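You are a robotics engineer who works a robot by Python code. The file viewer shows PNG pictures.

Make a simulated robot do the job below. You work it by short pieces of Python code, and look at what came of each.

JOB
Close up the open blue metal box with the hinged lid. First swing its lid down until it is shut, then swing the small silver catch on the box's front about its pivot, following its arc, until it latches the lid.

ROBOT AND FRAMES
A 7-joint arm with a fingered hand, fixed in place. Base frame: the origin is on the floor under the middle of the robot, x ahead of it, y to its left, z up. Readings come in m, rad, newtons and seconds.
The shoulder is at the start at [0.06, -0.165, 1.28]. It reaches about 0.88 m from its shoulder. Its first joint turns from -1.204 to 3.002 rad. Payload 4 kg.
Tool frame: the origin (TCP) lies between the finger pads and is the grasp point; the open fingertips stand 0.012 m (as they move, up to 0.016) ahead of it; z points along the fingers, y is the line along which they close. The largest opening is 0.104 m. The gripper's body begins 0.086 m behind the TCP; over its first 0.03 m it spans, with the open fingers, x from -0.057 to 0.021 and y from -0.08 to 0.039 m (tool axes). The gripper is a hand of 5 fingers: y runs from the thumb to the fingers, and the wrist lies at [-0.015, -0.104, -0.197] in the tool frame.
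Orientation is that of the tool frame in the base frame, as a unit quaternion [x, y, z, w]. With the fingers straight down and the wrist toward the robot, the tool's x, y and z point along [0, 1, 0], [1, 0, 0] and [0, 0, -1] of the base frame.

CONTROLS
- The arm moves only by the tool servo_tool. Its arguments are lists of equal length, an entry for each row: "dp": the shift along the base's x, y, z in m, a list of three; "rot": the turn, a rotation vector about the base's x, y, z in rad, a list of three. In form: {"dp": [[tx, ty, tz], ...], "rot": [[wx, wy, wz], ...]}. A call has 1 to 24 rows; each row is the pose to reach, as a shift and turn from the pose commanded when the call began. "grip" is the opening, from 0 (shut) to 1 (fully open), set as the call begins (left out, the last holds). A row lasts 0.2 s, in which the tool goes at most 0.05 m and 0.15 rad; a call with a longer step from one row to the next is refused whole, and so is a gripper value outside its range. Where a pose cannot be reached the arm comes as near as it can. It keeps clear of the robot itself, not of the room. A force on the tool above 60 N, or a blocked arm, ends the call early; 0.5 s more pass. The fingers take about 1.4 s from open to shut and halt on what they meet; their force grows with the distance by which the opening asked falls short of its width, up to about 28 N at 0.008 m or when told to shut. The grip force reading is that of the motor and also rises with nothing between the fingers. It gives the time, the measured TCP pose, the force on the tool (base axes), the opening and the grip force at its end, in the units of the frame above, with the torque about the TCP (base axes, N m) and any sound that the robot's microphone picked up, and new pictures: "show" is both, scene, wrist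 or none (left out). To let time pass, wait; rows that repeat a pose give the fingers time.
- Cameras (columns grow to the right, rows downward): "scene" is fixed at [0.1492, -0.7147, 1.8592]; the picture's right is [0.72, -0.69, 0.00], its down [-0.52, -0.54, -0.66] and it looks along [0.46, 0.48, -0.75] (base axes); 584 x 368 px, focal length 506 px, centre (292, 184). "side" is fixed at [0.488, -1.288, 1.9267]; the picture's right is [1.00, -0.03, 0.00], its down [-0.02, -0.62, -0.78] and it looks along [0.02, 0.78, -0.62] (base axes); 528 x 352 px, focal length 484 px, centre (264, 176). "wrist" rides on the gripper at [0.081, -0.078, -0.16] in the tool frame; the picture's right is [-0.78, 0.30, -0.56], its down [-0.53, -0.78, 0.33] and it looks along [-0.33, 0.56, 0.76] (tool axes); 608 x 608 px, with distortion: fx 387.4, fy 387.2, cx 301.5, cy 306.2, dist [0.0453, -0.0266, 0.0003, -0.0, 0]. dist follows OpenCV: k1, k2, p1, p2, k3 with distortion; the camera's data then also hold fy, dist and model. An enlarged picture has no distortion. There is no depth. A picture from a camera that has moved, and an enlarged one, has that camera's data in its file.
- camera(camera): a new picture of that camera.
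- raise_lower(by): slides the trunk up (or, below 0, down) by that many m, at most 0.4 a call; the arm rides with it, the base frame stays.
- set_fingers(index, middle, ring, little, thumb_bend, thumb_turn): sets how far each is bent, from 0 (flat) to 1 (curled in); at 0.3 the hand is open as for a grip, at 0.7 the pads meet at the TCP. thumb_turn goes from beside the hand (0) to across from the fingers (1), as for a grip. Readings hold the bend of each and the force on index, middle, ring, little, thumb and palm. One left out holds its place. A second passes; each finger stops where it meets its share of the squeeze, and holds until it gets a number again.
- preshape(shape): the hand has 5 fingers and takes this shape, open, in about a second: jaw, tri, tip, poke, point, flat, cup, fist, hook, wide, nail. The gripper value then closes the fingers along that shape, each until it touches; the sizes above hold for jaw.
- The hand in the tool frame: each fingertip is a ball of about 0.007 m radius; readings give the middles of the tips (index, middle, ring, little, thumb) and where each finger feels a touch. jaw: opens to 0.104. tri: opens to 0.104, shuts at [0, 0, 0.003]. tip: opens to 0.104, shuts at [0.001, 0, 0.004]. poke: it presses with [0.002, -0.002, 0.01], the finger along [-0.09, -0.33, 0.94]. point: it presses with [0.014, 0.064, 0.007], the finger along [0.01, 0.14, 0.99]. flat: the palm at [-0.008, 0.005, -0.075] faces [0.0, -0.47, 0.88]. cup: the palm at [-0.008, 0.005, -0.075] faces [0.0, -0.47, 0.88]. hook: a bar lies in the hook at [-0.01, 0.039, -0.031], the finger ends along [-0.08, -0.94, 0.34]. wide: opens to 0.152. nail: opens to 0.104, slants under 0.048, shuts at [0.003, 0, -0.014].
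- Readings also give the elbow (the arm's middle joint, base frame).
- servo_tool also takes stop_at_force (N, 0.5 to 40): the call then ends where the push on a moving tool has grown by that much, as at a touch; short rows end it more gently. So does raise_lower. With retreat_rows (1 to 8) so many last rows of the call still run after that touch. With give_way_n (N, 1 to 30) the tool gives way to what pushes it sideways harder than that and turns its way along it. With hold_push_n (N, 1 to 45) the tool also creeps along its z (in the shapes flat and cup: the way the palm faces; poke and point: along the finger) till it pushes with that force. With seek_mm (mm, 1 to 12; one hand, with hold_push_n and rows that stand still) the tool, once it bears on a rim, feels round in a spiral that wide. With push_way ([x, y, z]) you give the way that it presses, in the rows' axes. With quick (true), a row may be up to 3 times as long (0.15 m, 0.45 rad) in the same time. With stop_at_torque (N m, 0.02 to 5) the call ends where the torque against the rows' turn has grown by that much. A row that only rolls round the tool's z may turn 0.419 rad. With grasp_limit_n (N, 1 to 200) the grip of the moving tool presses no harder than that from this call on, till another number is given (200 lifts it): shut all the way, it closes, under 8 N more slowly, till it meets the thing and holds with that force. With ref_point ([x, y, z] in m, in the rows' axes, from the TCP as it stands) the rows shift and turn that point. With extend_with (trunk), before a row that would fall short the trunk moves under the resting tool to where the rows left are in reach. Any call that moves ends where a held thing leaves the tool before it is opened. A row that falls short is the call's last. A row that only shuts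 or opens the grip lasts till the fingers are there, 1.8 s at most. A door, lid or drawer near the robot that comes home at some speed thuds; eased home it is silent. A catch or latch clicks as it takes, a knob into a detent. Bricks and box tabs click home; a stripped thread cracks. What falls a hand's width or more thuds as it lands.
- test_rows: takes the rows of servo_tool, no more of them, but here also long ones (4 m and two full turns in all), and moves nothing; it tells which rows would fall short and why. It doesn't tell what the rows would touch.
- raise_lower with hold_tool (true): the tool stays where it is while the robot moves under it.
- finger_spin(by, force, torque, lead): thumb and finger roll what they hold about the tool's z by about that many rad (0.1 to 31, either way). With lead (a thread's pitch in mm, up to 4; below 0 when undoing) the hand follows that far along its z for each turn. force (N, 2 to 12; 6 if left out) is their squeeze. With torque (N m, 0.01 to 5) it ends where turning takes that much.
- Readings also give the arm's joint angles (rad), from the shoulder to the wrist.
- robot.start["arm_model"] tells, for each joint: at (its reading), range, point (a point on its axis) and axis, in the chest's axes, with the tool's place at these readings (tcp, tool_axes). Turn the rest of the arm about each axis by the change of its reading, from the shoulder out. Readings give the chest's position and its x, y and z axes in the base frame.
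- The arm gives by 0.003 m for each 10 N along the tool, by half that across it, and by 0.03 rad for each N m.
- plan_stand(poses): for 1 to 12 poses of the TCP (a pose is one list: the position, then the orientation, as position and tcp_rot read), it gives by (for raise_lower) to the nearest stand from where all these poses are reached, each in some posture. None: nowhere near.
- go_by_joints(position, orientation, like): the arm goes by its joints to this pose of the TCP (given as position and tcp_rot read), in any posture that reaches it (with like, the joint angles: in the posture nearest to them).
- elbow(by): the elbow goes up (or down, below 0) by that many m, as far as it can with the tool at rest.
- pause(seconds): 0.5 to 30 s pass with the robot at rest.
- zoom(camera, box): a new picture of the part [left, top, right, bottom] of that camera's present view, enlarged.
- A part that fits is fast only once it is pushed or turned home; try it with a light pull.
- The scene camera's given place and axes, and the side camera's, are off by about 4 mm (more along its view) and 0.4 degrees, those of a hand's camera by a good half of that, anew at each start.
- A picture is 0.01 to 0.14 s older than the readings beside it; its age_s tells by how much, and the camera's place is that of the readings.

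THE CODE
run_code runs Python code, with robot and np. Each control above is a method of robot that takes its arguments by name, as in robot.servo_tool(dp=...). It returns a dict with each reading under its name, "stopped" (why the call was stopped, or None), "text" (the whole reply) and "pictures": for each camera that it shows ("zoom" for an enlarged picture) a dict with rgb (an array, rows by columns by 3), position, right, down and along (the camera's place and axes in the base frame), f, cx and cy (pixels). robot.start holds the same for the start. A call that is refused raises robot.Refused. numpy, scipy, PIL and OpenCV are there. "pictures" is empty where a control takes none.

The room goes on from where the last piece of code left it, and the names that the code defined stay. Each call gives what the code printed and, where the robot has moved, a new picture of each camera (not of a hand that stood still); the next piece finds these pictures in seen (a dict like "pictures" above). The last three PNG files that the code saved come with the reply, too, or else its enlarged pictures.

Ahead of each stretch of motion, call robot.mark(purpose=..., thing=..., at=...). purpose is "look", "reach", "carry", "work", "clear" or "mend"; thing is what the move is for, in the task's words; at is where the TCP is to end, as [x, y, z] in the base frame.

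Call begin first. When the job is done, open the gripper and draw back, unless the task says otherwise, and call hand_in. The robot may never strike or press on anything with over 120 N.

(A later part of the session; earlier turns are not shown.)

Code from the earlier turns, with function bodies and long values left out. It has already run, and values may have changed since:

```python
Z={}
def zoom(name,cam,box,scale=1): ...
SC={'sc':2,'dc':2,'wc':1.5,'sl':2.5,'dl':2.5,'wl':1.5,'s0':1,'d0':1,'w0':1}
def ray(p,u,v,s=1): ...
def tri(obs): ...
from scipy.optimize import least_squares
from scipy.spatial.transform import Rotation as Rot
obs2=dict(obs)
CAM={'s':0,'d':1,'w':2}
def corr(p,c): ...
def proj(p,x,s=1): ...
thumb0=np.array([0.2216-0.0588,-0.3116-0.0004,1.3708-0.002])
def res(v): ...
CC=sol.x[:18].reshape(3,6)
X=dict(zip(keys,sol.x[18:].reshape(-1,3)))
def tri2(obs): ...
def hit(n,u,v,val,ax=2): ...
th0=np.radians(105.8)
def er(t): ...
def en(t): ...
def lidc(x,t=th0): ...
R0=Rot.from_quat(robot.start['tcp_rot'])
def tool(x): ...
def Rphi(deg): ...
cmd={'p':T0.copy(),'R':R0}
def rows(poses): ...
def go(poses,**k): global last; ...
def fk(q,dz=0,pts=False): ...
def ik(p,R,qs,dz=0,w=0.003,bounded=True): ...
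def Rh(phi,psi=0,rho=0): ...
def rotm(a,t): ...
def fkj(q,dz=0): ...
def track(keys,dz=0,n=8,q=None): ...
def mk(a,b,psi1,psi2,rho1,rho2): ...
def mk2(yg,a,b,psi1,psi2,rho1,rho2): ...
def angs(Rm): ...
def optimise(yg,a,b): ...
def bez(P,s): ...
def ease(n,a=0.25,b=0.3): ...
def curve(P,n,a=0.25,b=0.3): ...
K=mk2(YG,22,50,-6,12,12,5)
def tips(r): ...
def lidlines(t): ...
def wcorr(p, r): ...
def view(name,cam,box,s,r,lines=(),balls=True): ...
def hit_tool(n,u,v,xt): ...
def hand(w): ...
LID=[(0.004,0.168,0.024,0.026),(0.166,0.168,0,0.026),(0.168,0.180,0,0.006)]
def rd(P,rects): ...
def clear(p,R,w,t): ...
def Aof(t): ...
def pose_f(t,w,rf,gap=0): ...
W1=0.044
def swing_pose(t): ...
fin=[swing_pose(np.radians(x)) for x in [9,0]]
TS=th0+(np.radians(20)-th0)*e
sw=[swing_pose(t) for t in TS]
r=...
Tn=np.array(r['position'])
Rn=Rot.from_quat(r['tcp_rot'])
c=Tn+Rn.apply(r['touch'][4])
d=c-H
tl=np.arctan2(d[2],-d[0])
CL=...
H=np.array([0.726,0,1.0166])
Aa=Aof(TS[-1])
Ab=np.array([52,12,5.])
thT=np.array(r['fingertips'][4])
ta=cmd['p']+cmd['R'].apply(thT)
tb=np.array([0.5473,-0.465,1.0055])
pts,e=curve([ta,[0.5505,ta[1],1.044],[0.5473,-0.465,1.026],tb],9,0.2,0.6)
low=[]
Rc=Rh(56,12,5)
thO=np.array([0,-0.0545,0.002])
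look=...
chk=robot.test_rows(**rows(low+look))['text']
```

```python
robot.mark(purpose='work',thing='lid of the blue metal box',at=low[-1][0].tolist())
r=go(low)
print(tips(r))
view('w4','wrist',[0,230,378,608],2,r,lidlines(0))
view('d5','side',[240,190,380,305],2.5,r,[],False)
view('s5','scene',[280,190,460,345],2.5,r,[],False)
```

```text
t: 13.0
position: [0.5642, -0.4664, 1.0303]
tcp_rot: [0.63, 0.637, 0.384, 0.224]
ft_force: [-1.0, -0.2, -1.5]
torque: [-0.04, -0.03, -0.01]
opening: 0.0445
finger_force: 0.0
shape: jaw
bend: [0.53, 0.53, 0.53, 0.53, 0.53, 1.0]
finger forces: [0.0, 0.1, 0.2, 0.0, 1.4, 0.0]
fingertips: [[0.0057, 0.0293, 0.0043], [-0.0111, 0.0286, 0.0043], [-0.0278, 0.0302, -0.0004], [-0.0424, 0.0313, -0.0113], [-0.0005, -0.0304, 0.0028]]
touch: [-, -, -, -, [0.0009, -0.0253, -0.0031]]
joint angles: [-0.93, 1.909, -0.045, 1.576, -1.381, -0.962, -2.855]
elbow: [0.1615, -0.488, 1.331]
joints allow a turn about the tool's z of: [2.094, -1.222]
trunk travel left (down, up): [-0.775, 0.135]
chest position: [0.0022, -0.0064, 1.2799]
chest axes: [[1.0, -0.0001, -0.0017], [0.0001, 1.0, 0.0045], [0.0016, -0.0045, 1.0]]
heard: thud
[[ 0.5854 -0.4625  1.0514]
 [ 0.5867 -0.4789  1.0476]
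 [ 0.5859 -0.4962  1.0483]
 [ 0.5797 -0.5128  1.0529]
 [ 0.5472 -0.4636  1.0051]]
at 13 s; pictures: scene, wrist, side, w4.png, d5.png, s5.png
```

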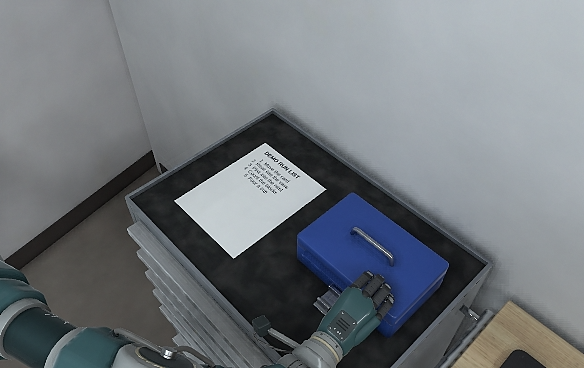

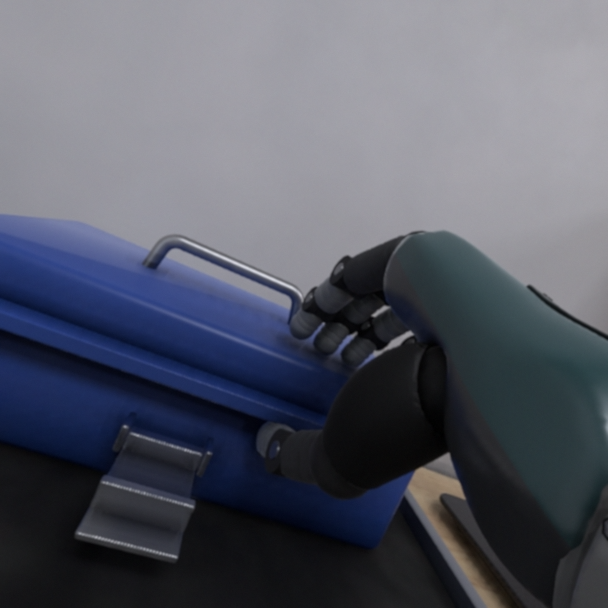

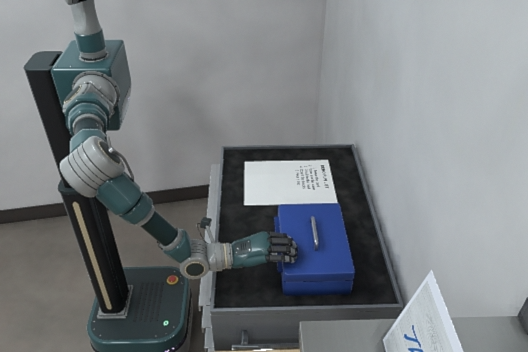

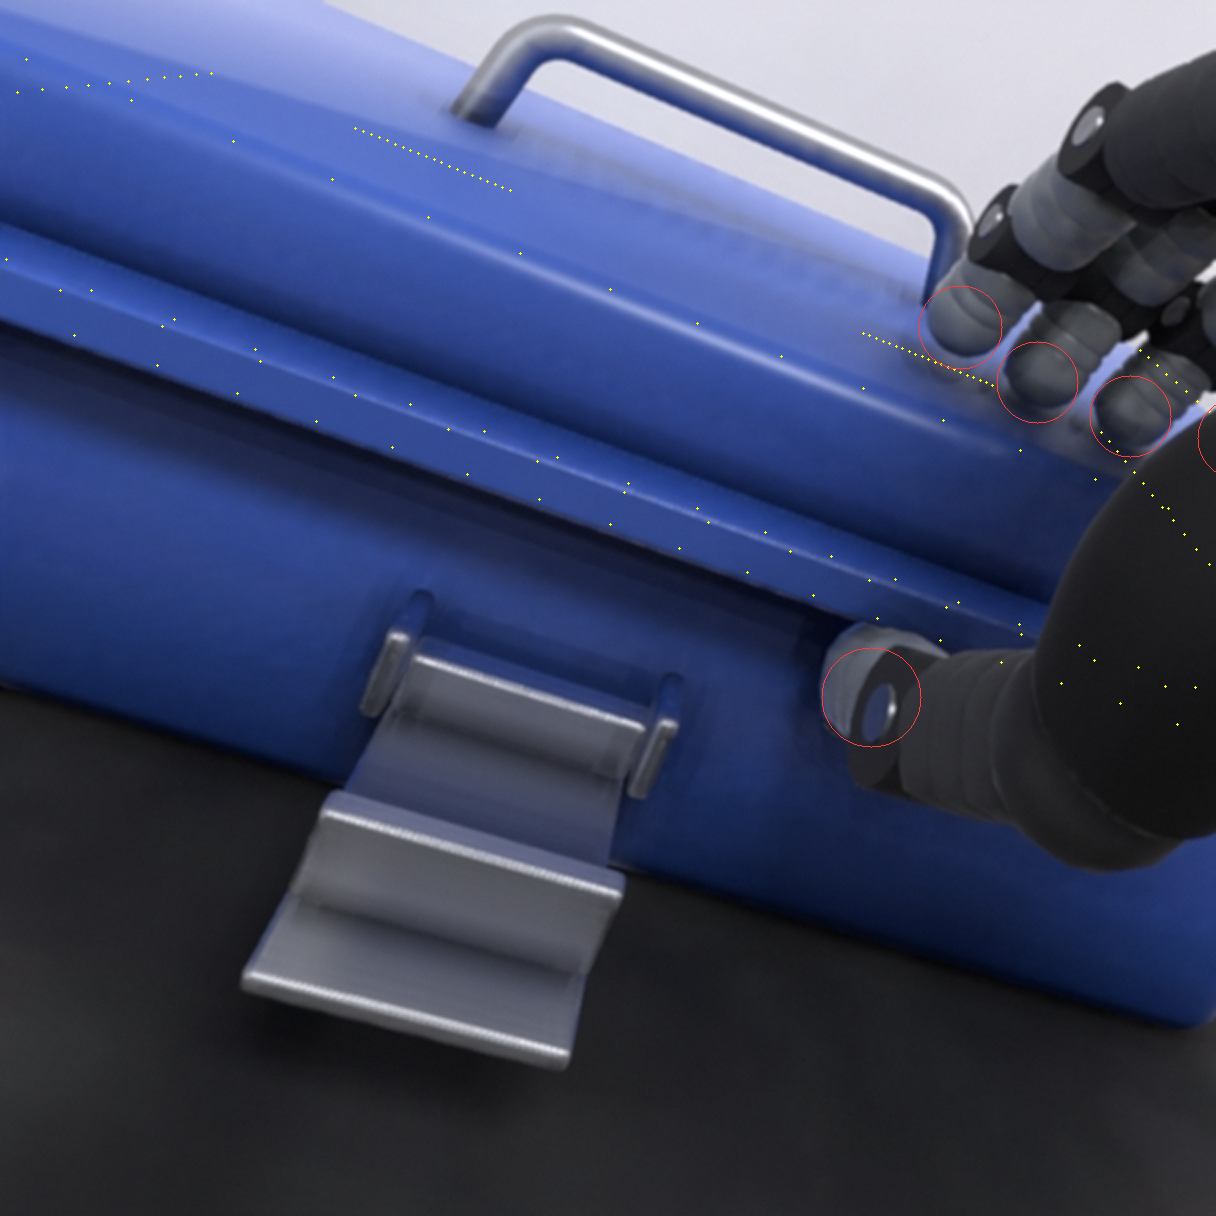

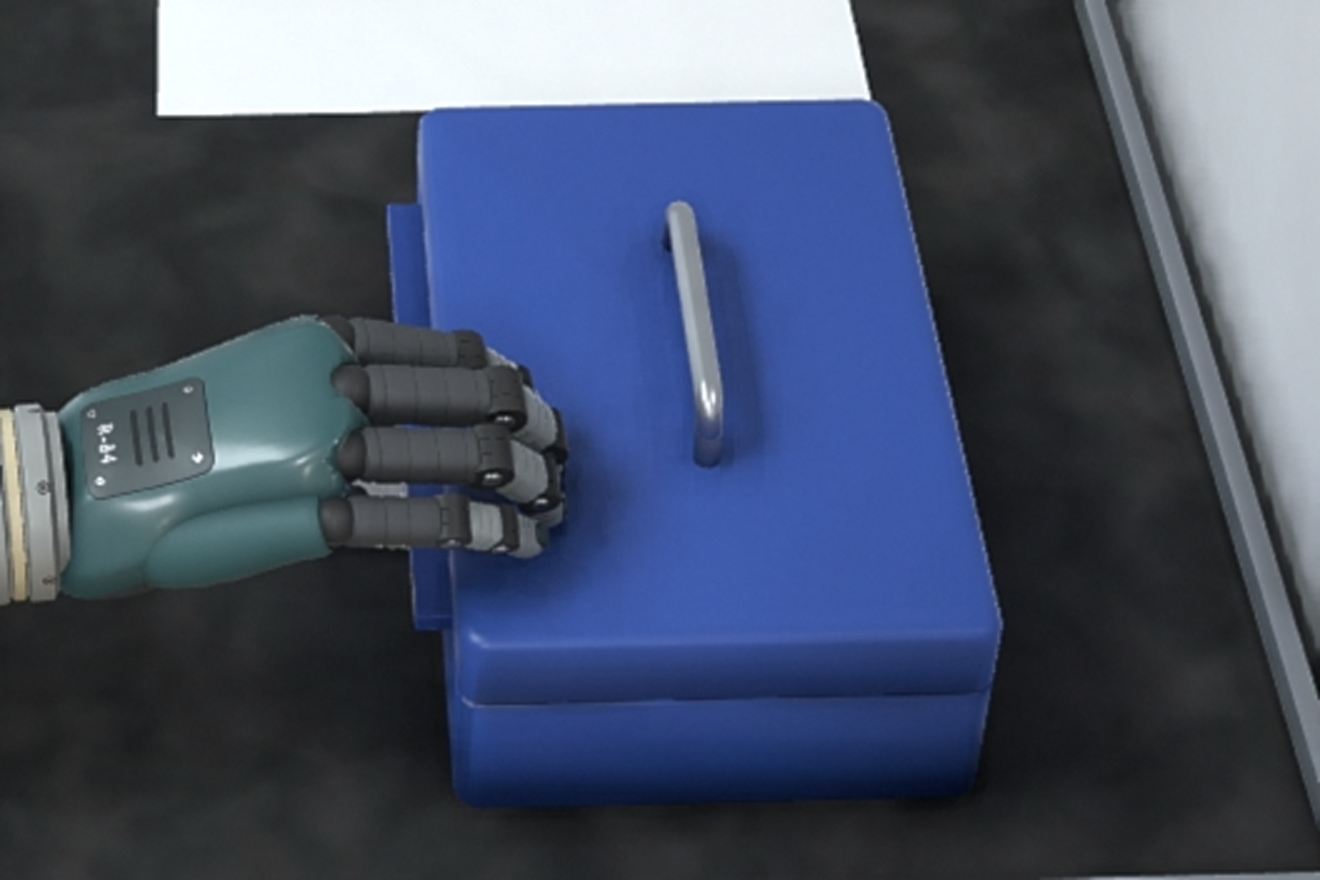

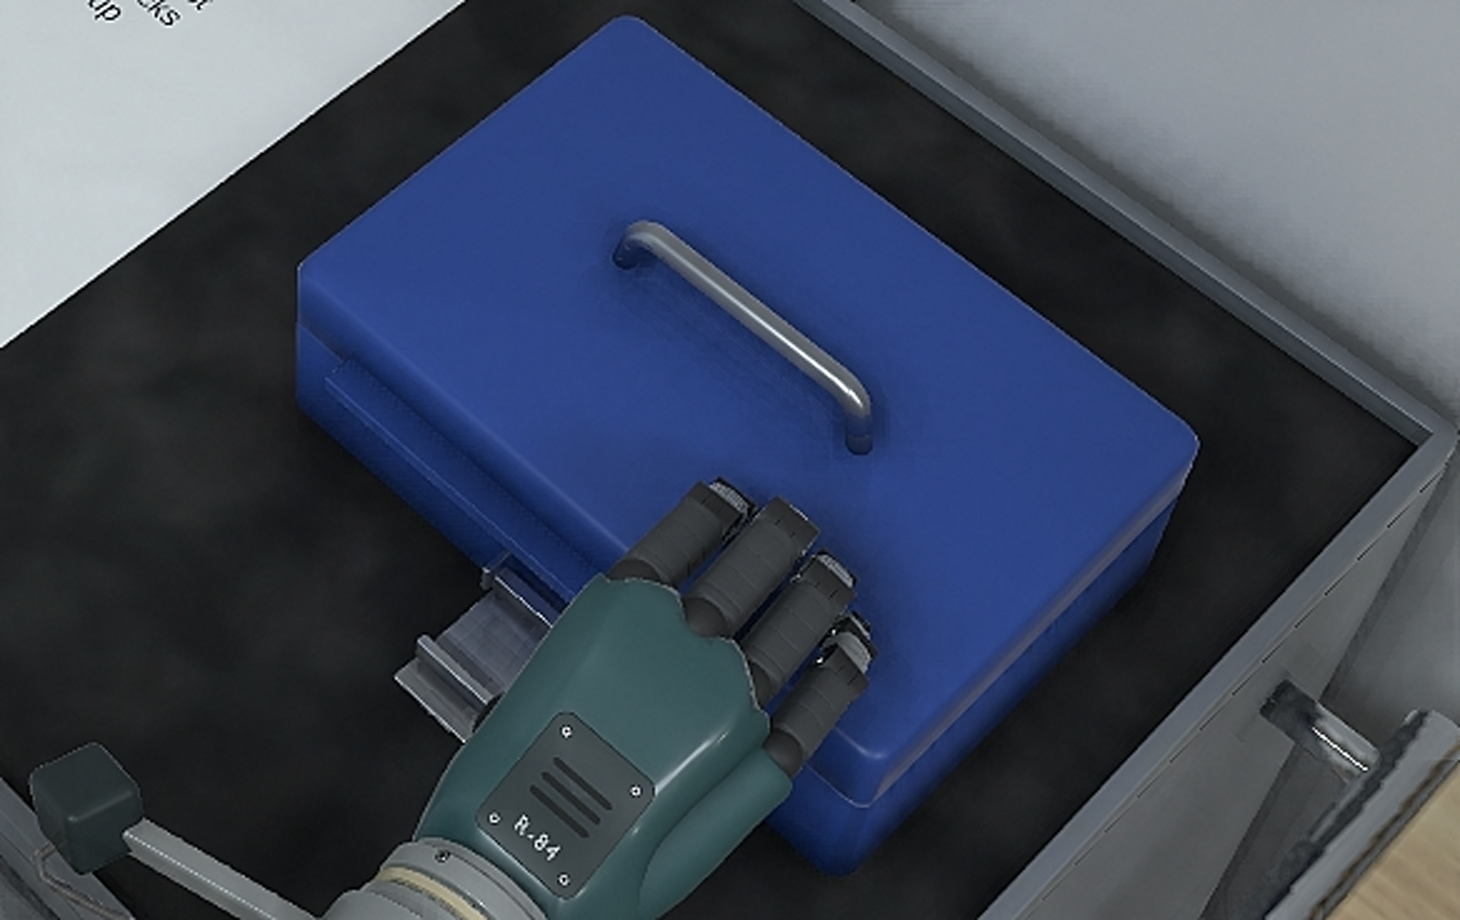

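```python
T4=np.array(r['position']);R4=Rot.from_quat(r['tcp_rot']);c4=T4+R4.apply(r['touch'][4]);print('touch',c4)
ob3={k:list(v) for k,v in obs2.items()}
for k,uv in [('tipL',(247,975)),('tipR',(567,1055)),('hookL',(325,813)),('hookR',(620,895)),('brL',(397,636)),('brR',(668,724))]:ob3[k].append(('w4',*uv))
ob3['brL'].append(('w3',215,1012));ob3['brR'].append(('w3',489,1072))
ob3['h3'].append(('w1',70,947));ob3['h4'].append(('w1',215,947))
WR={'w1':Rh(21.8,-6,12),'w3':Rn,'w4':R4}
keys3=list(ob3)
def cam3(n,C,N):
    if n[0]!='w':return corr(Z[n],C[CAM[n[0]]])
    i=['w1','w3','w4'].index(n)+1 if n in WR else 0
    Rr=WR[n]*R0.inv() if n in WR else Rot.identity()
    return corr(Z[n],np.r_[Rr.apply(C[2,:3]),Rr.apply(C[2,3:])]+N[i])
def linedist(p,s,a,b,x):
    o,d1=ray(p,*a,s);_,d2=ray(p,*b,s);n=np.cross(d1,d2);return (x-o)@n/np.linalg.norm(n)
def res3(v):
    C=v[:18].reshape(3,6);N=v[18:42].reshape(4,6);Xx=dict(zip(keys3,v[42:].reshape(-1,3)));rr=[]
    cams={n:cam3(n,C,N) for n in {o[0] for k in keys3 for o in ob3[k]}}
    for k in keys3:
        for n,u,w in ob3[k]:
            sg=2.0 if k!='thumb' else 6
            if k.startswith('lip') or k.endswith('w') or n in WR: sg=4
            rr+=list((proj(cams[n],Xx[k],SC[n])-[u,w])/sg)
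    for i in range(3):
        f=0.6 if i==2 else 1
        rr+=list(C[i,:3]/(0.003*f))+list(C[i,3:]/(0.005*f))
    rr+=list((N[:,:3]/0.0007).ravel())+list((N[:,3:]/0.002).ravel())
    rr+=list((Xx['thumb']-thumb0)/0.0015)
    for a,b in [('paper','paper2'),('paper','paper3'),('paper','paper4'),('h1','h4'),('cabBL','cabBR'),('brL','brR')]:
        rr.append((Xx[a][2]-Xx[b][2])/0.0003)
    rr.append(linedist(cams['w4'],2,(0,322),(850,622),c4)/0.001)
    rr.append(linedist(cams['w3'],2,(0,333),(850,627),c)/0.001)
    return np.array(rr)
v0=np.r_[CC.ravel(),np.zeros(24),np.concatenate([X[k] for k in keys3])]
sol=least_squares(res3,v0);print(sol.cost,sol.fun[-2:])
C3=sol.x[:18].reshape(3,6);N3=sol.x[18:42].reshape(4,6);X3=dict(zip(keys3,sol.x[42:].reshape(-1,3)))
sd=np.sqrt(np.diag(np.linalg.inv(sol.jac.T@sol.jac)))[42:].reshape(-1,3)
print(C3,N3)
for k,s in zip(keys3,sd):print(k,X3[k],s,X3[k]-X[k])
pc=cam3('w4',C3,N3)
for uv in [(0,322),(850,622)]:
    o,d=ray(pc,*uv,2);print('lip lower edge',o+d*(X3['brLw'][0]-0.012-o[0])/d[0])
for uv in [(0,687),(1100,1010)]:
    o,d=ray(pc,*uv,2);print('box foot',o+d*(X3['brLw'][0]-o[0])/d[0])
```

```text
touch [ 0.5458 -0.4639  1.0128]
18.85205186949327 [ 0.795 -0.201]
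[[-0.0008 -0.002  -0.0001 -0.0008  0.0024  0.0016]
 [-0.0002 -0.0004 -0.0001  0.0001  0.0012 -0.0054]
 [ 0.0008  0.0001 -0.0011  0.0014  0.0004 -0.0005]] [[ 0.0001 -0.     -0.0002 -0.0001  0.0003  0.0004]
 [ 0.      0.0003 -0.0001  0.0008  0.      0.0001]
 [ 0.0003  0.0007  0.0002  0.0008 -0.0005  0.0008]
 [-0.0002 -0.0009 -0.0001 -0.0004  0.0003 -0.0013]]
tipL [ 0.5003 -0.4051  0.9811] [0.0012 0.0014 0.001 ] [-0.0007  0.0007 -0.0023]
tipR [ 0.5003 -0.4364  0.981 ] [0.0012 0.0014 0.001 ] [-0.0007  0.0006 -0.0022]
hookL [ 0.5109 -0.4052  0.9918] [0.0012 0.0014 0.001 ] [-0.0007  0.0007 -0.0025]
hookR [ 0.5107 -0.4365  0.9918] [0.0012 0.0014 0.001 ] [-0.0007  0.0006 -0.0023]
brL [ 0.5445 -0.4027  0.9927] [0.0012 0.0014 0.001 ] [-0.0006  0.0007 -0.0024]
brR [ 0.5444 -0.4391  0.9928] [0.0012 0.0014 0.001 ] [-0.0007  0.0006 -0.0024]
brLw [ 0.5573 -0.4026  0.9927] [0.0013 0.0015 0.0011] [-0.0006  0.0006 -0.0024]
brRw [ 0.5572 -0.4387  0.9928] [0.0013 0.0015 0.0011] [-0.0006  0.0006 -0.0024]
h1 [ 0.7258 -0.3312  1.016 ] [0.0015 0.0017 0.0011] [-0.0002  0.0006 -0.0025]
h2 [ 0.726  -0.3715  1.0157] [0.0015 0.0016 0.0013] [-0.0002  0.0006 -0.0026]
h3 [ 0.7256 -0.4715  1.0159] [0.0014 0.0016 0.0012] [-0.0003  0.0003 -0.0025]
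h4 [ 0.7256 -0.5119  1.016 ] [0.0014 0.0016 0.0011] [-0.0003  0.0002 -0.0025]
lipL [ 0.7758 -0.3266  1.1898] [0.0019 0.0019 0.0015] [ 0.0001  0.0005 -0.0022]
lipR [ 0.7746 -0.5158  1.189 ] [0.0018 0.0017 0.0015] [-0.      0.0002 -0.0023]
lipR0 [ 0.7716 -0.5168  1.1802] [0.0018 0.0017 0.0015] [-0.0001  0.0002 -0.0023]
paper [ 0.741  -0.2091  0.9608] [0.0017 0.0019 0.0014] [-0.0001  0.0008 -0.0026]
paper2 [0.742  0.008  0.9608] [0.002  0.0022 0.0014] [ 0.0002  0.0014 -0.0026]
paper3 [ 0.4618 -0.2082  0.9608] [0.0014 0.0017 0.0014] [-0.0005  0.0012 -0.0026]
cabBL [0.8331 0.0804 0.9696] [0.0023 0.0025 0.0016] [ 0.0006  0.0016 -0.0029]
cabBR [ 0.8317 -0.5837  0.9696] [0.0017 0.0018 0.0016] [-0.0002  0.0001 -0.0029]
paper4 [0.4627 0.0086 0.9608] [0.0015 0.002  0.0014] [-0.0003  0.0019 -0.0026]
thumb [ 0.1617 -0.3113  1.3689] [0.0011 0.0013 0.0013] [-0.0006  0.0003 -0.0001]
lip lower edge [ 0.5453 -0.3478  1.0145]
lip lower edge [ 0.5453 -0.4561  1.014 ]
box foot [ 0.5573 -0.3576  0.9619]
box foot [ 0.5573 -0.5236  0.9613]
at 13 s; pictures: none, as the robot has not moved
```

```python
H=np.array([0.7257,0,1.0145]);PV=np.array([0.5492,-0.4208,0.9871]);ZT=0.961
W2=0.094
def thumbc(w):
    d=(w-0.05)/2;c_=np.array([(0.0,-0.0324-d*0.98,0.0028-d*0.03),(0.0,-0.039-.47*d,-0.0208),(0,-0.041,-0.055)]);P=[];Rr=[];rad=[0.007,0.0080,0.0105]
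    for i in range(2):
        for s in np.linspace(0,1,16):P.append(c_[i]+(c_[i+1]-c_[i])*s);Rr.append(rad[i]+(rad[i+1]-rad[i])*s)
    return np.array(P),np.array(Rr)
CAT=[(-0.003,0.0489,-0.008,-0.0061),(0.035,0.0386,-0.0061,0.0047)]
def cclear(p,R,w,a):
    P,rr=thumbc(w);Wd=p+R.apply(P)-PV
    d=rd(np.c_[Wd@er(a),Wd@en(a)],CAT);dy=np.maximum(0,np.abs(Wd[:,1])-0.0157)
    return (np.hypot(d,dy)-rr).min()
def fclear(p,R,w):
    (F,fr),_,_=hand(w);Wd=p+R.apply(F)-H
    return (rd(np.c_[Wd@er(0),Wd@en(0)],LID)-fr).min()
Ac=np.array([56,10,5.]);Rc=Rh(*Ac);tO=thumbc(W2)[0][0]
tpre=np.array([0.4905,PV[1],0.9715]);Ppre=tpre-Rc.apply(tO);print(Ppre,cmd['p'])
CP2=[cmd['p'].copy(),[0.535,-0.468,1.036],[0.497,-0.445,1.036],Ppre]
pts,e=curve(CP2,9,0.3,0.45)
tr=[(p,Rh(*(Ab+(Ac-Ab)*s))) for p,s in zip(pts,e)]
for i,(p,R) in enumerate(tr):
    o=[]
    for w in [min(W2,0.044+0.074*0.2*i),W2]:
        o+=[cclear(p,R,w,0),fclear(p,R,w),(p+R.apply(thumbc(w)[0][0]))[2]-0.007-ZT]
    print(p,p+R.apply(tO),(np.array(o)*1000).round(1))
def lift_pose(a):
    u=np.interp(np.degrees(a),[0,15,60,90],[0.0515,0.050,0.0425,0.0415]);v=-0.025
    while True:
        b=PV+er(a)*u+en(a)*v;p=b-Rc.apply(tO)
        if cclear(p,Rc,W2,a)<0:return p,b
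        v+=0.0002
for ad in [0,4,10,20,30,45,60,75,90]:print(ad,lift_pose(np.radians(ad))[1])
lk=[(lift_pose(np.radians(ad))[0],Rc) for ad in [0,20,45,70,90]]
print(robot.test_rows(**rows(tr+lk+[(np.array([0.48,-0.42,1.14]),Rc)]))['text'])
```

```text
[ 0.5195 -0.4258  1.0168] [ 0.5642 -0.4677  1.0308]
[ 0.5606 -0.4676  1.0314] [ 0.5285 -0.4626  0.9883] [31.1  1.9 38.8 20.1 21.3 20.3]
[ 0.5511 -0.4664  1.0327] [ 0.5194 -0.4614  0.9893] [25.1  9.1 34.4 18.4 22.9 21.3]
[ 0.5392 -0.4631  1.0336] [ 0.5079 -0.4581  0.9899] [16.1 16.2 29.6 14.7 24.3 21.9]
[ 0.5278 -0.4577  1.0336] [ 0.4971 -0.4527  0.9894] [12.6 22.4 23.6 11.5 24.6 21.4]
[ 0.5181 -0.4501  1.0319] [ 0.4878 -0.445   0.9874] [ 9.4 23.6 19.4  9.4 23.6 19.4]
[ 0.5128 -0.4401  1.0276] [ 0.483  -0.435   0.9828] [10.4 21.  14.8 10.4 21.  14.8]
[ 0.5145 -0.4317  1.022 ] [ 0.4851 -0.4266  0.9769] [ 8.3 15.6  8.9  8.3 15.6  8.9]
[ 0.518  -0.4272  1.0181] [ 0.4889 -0.4222  0.9729] [ 6.  11.2  4.9  6.  11.2  4.9]
[ 0.5195 -0.4258  1.0168] [ 0.4905 -0.4208  0.9715] [5.4 9.7 3.5 5.4 9.7 3.5]
0 [ 0.4977 -0.4208  0.9717]
4 [ 0.4972 -0.4208  0.9753]
10 [ 0.4968 -0.4208  0.9805]
20 [ 0.4977 -0.4208  0.9893]
30 [ 0.5003 -0.4208  0.9973]
45 [ 0.5066 -0.4208  1.0082]
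60 [ 0.515  -0.4208  1.0164]
75 [ 0.5238 -0.4208  1.0238]
90 [ 0.5344 -0.4208  1.0286]
every row is in reach
fingertips at the last pose, as now bent (base frame): [[0.5, -0.415, 1.163], [0.501, -0.432, 1.16], [0.5, -0.448, 1.16], [0.493, -0.466, 1.166], [0.466, -0.416, 1.114]]
at 13 s; pictures: scene, wrist, side
```

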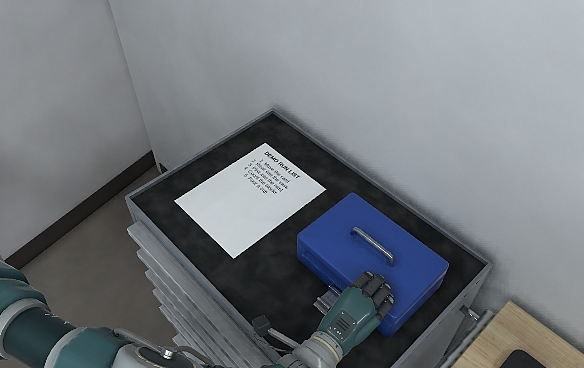

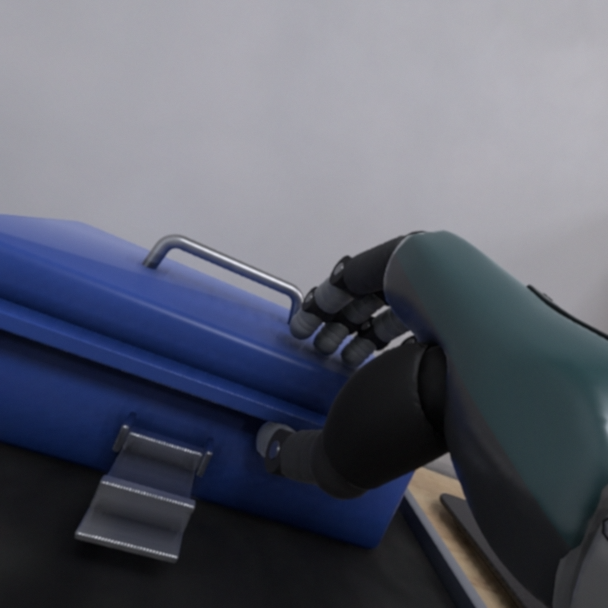

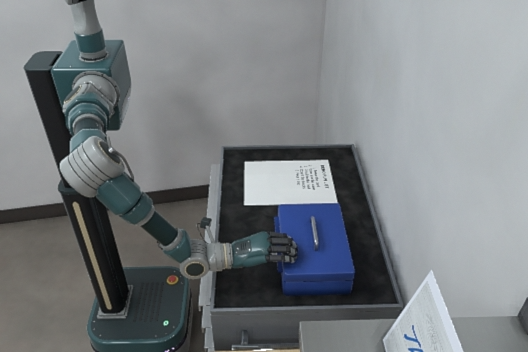

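```python
robot.mark(purpose='reach',thing='small silver catch',at=Ppre.tolist())
r=go(tr,grip=W2/0.104)
print(tips(r))
CC=C3.copy()
CL=[(X3['tipL'],X3['tipR']),(X3['hookL'],X3['hookR']),(X3['brL'],X3['brLw']),(X3['brR'],X3['brRw'])]
view('w5','wrist',[100,320,388,608],2,r,CL)
view('d6','side',[225,200,365,305],2.5,r,[],True)
view('s6','scene',[260,220,440,368],2.5,r,[],False)
```

```text
t: 15.9
position: [0.5209, -0.4255, 1.0182]
tcp_rot: [0.622, 0.624, 0.397, 0.257]
ft_force: [0.3, -0.1, -0.3]
torque: [0.0, -0.01, 0.03]
opening: 0.0933
finger_force: 0.0
shape: jaw
bend: [0.34, 0.34, 0.34, 0.37, 0.34, 0.98]
finger forces: [0.0, 0.1, 0.1, 0.0, 0.0, 0.0]
fingertips: [[0.0057, 0.0537, 0.0034], [-0.011, 0.0539, 0.0036], [-0.0279, 0.0535, 0.0006], [-0.0419, 0.0506, -0.0163], [-0.0002, -0.0551, 0.0034]]
joint angles: [-1.023, 2.077, -0.22, 1.766, -1.152, -1.356, -3.016]
elbow: [0.2081, -0.4649, 1.3472]
joints allow a turn about the tool's z of: [2.793, -0.175]
trunk travel left (down, up): [-0.775, 0.135]
chest position: [0.0008, -0.006, 1.2808]
chest axes: [[1.0, 0.0, -0.0018], [0.0, 1.0, 0.004], [0.0018, -0.004, 1.0]]
[[ 0.5539 -0.4241  1.0611]
 [ 0.5557 -0.4405  1.0582]
 [ 0.5546 -0.4575  1.0567]
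 [ 0.5405 -0.474   1.0612]
 [ 0.4922 -0.4202  0.9714]]
at 16 s; pictures: scene, wrist, side, w5.png, d6.png, s6.png
```

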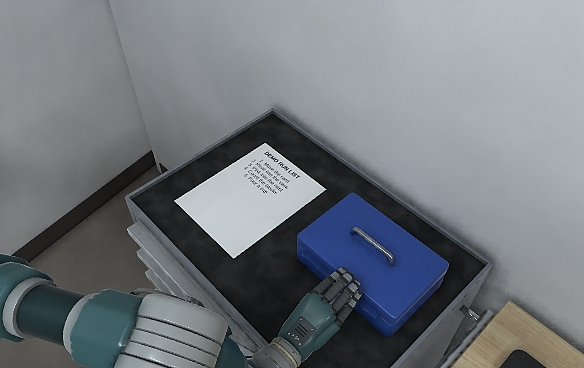

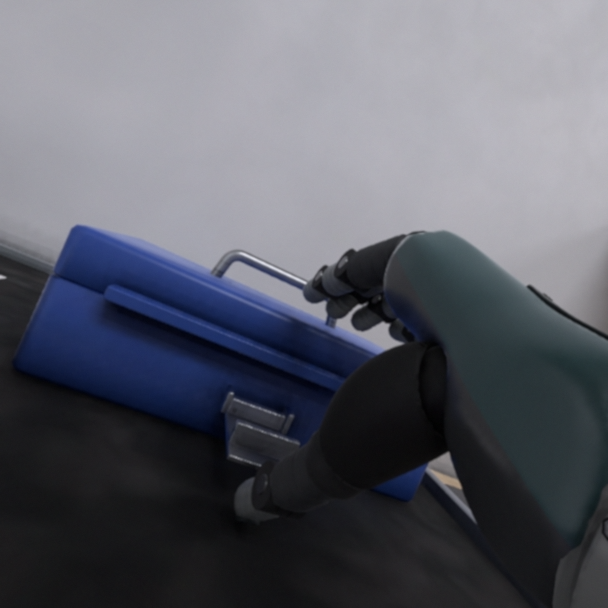

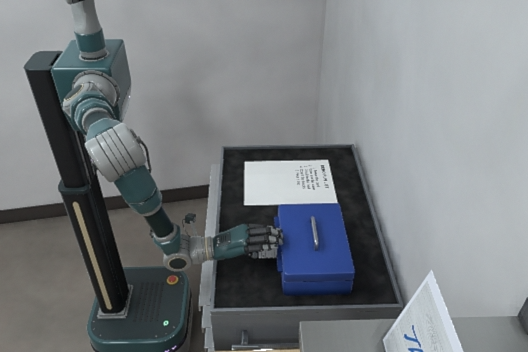

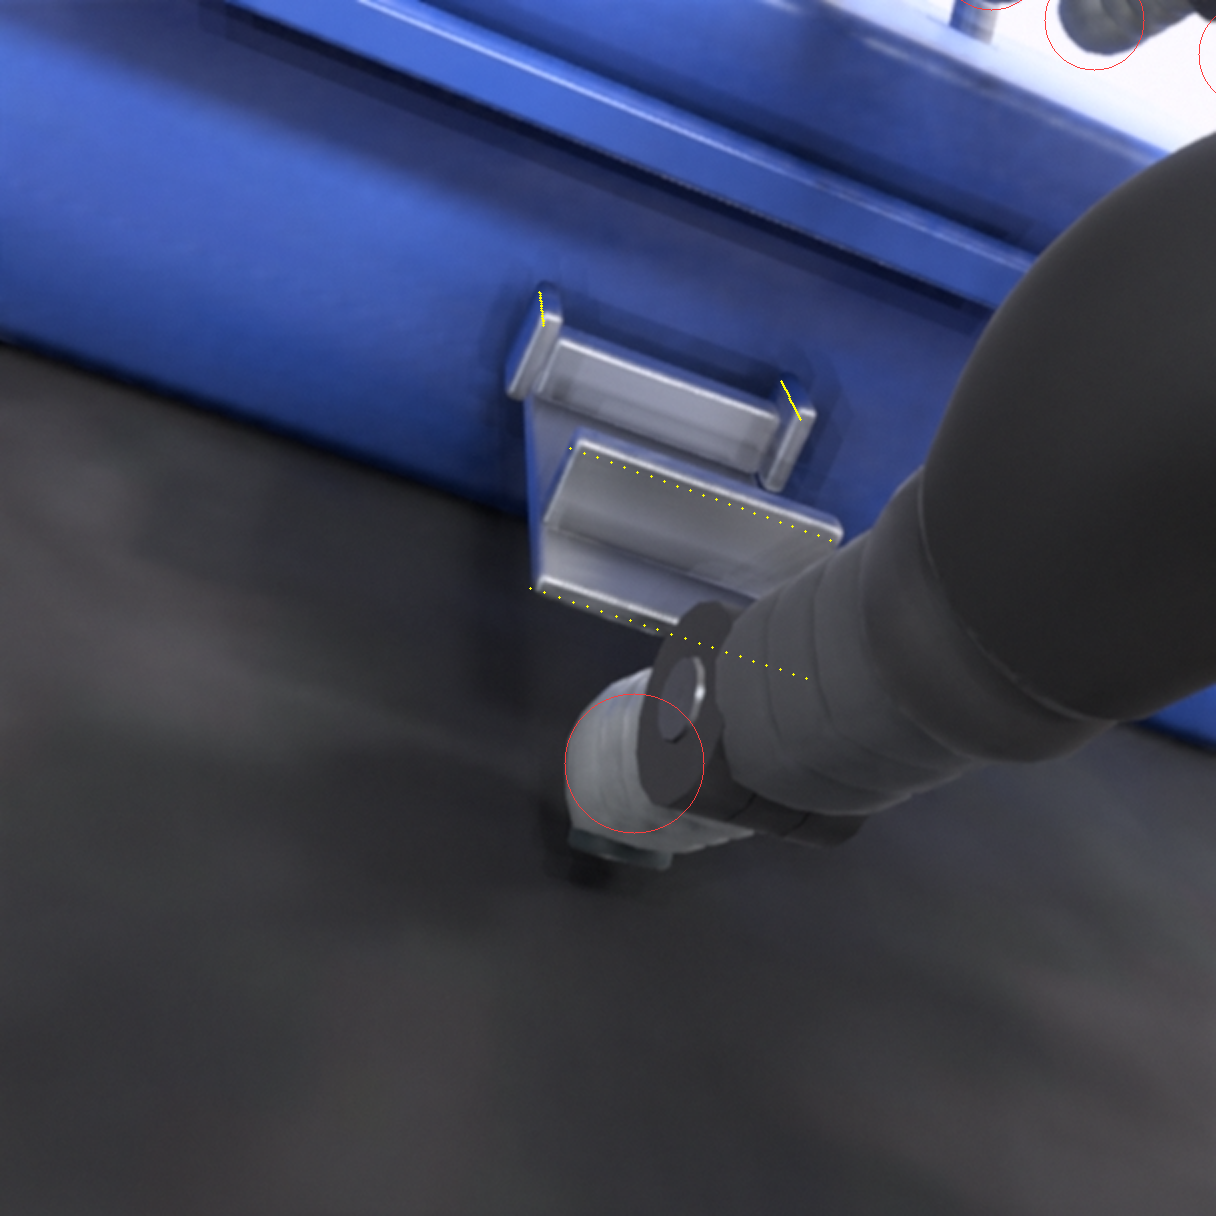

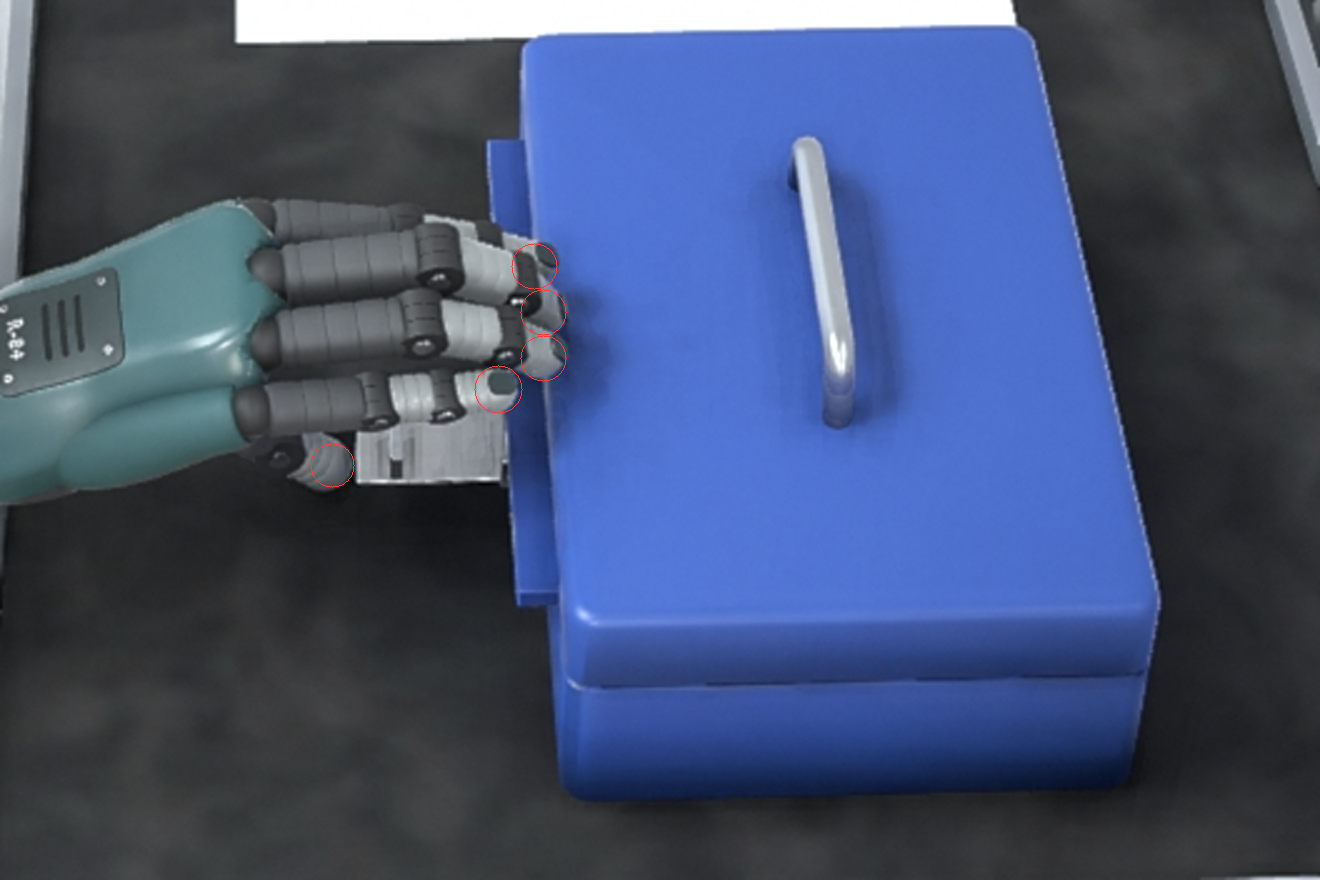

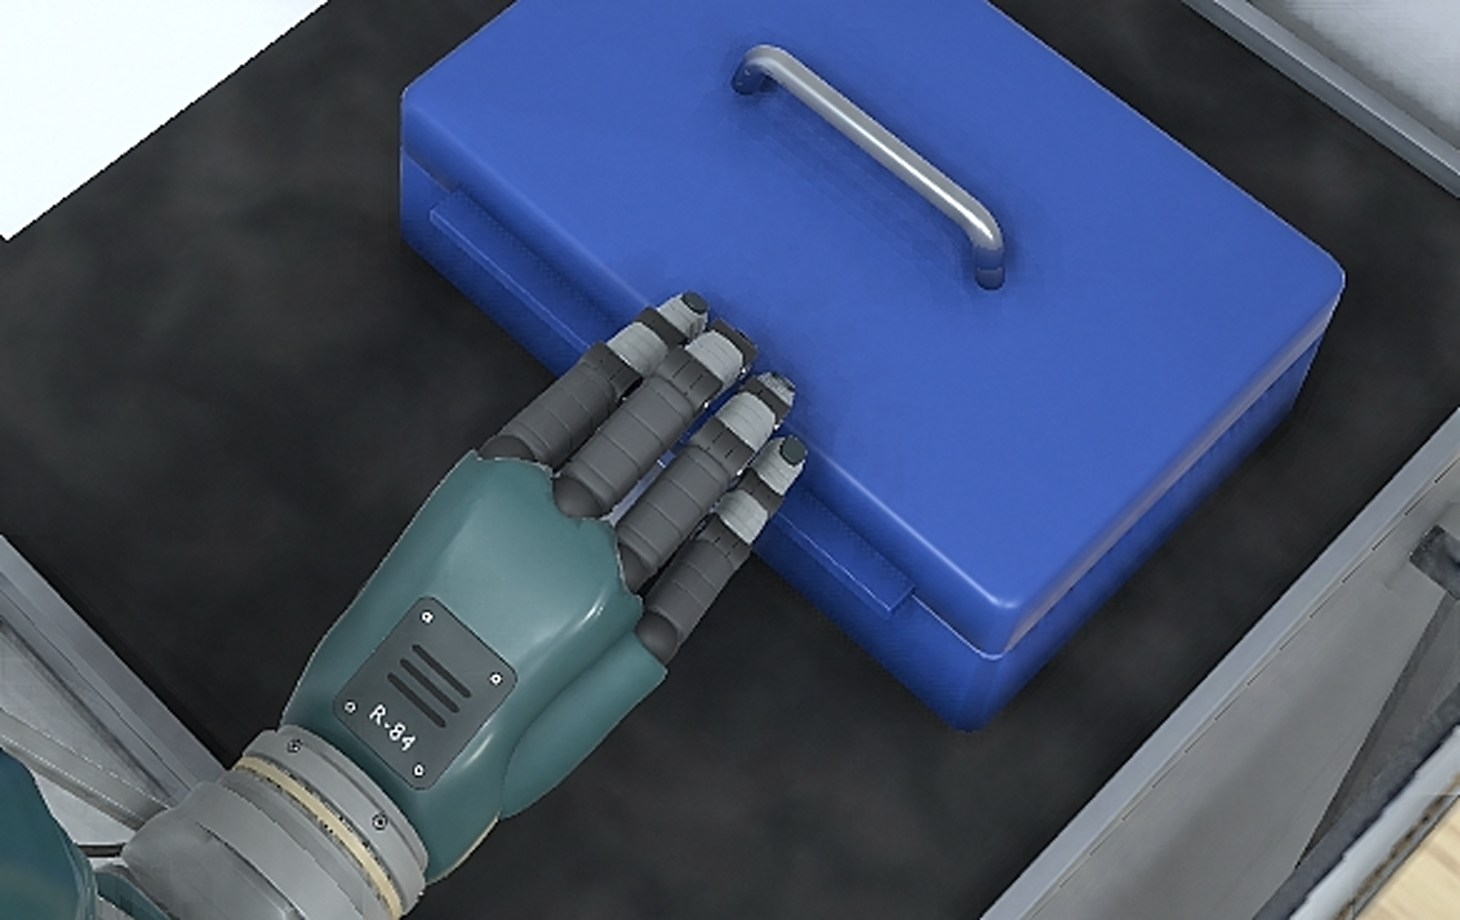

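```python
off=np.array([-0.001,-0.0005,0])
al=[2,8,16,25,34,43,52,61,69,76,82,86,89,91.5]
lift=[(lift_pose(np.radians(a))[0]+off,Rc) for a in al]
chk=robot.test_rows(**rows(lift))['text'];print(chk)
if chk.startswith('every'):
    robot.mark(purpose='work',thing='small silver catch',at=lift[-1][0].tolist())
    r=go(lift,stop_at_force=7)
    print(tips(r))
    view('w6','wrist',[100,340,368,608],2,r,CL[2:])
    view('d7','side',[235,205,335,290],2.5,r,[],True)
    view('s7','scene',[260,220,440,368],2.5,r,[],False)
```

```text
every row is in reach
fingertips at the last pose, as now bent (base frame): [[0.597, -0.423, 1.118], [0.599, -0.44, 1.115], [0.597, -0.457, 1.114], [0.584, -0.474, 1.118], [0.535, -0.42, 1.028]]
t: 19.7
position: [0.5644, -0.4259, 1.0751]
tcp_rot: [0.622, 0.624, 0.397, 0.258]
ft_force: [-0.6, 0.0, 0.1]
torque: [-0.01, 0.02, 0.01]
opening: 0.0946
finger_force: 0.0
shape: jaw
bend: [0.34, 0.34, 0.34, 0.36, 0.33, 0.97]
finger forces: [0.0, 0.0, 0.0, 0.0, 0.4, 0.0]
fingertips: [[0.0057, 0.0537, 0.0034], [-0.011, 0.0539, 0.0036], [-0.0279, 0.0535, 0.0006], [-0.0425, 0.0517, -0.016], [-0.0002, -0.0551, 0.0034]]
touch: [-, -, -, -, [0.0, -0.0502, 0.0088]]
joint angles: [-0.843, 2.175, -0.283, 1.773, -1.084, -1.239, -2.95]
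elbow: [0.2121, -0.4471, 1.3925]
joints allow a turn about the tool's z of: [2.443, -0.524]
trunk travel left (down, up): [-0.775, 0.135]
chest position: [0.0009, -0.0059, 1.2803]
chest axes: [[1.0, 0.0, -0.0019], [0.0, 1.0, 0.0039], [0.0019, -0.0039, 1.0]]
heard: click
[[ 0.5973 -0.4245  1.118 ]
 [ 0.5991 -0.4408  1.1152]
 [ 0.5981 -0.4579  1.1136]
 [ 0.5849 -0.4749  1.1188]
 [ 0.5357 -0.4206  1.0282]]
at 20 s; pictures: scene, wrist, side, w6.png, d7.png, s7.png
```

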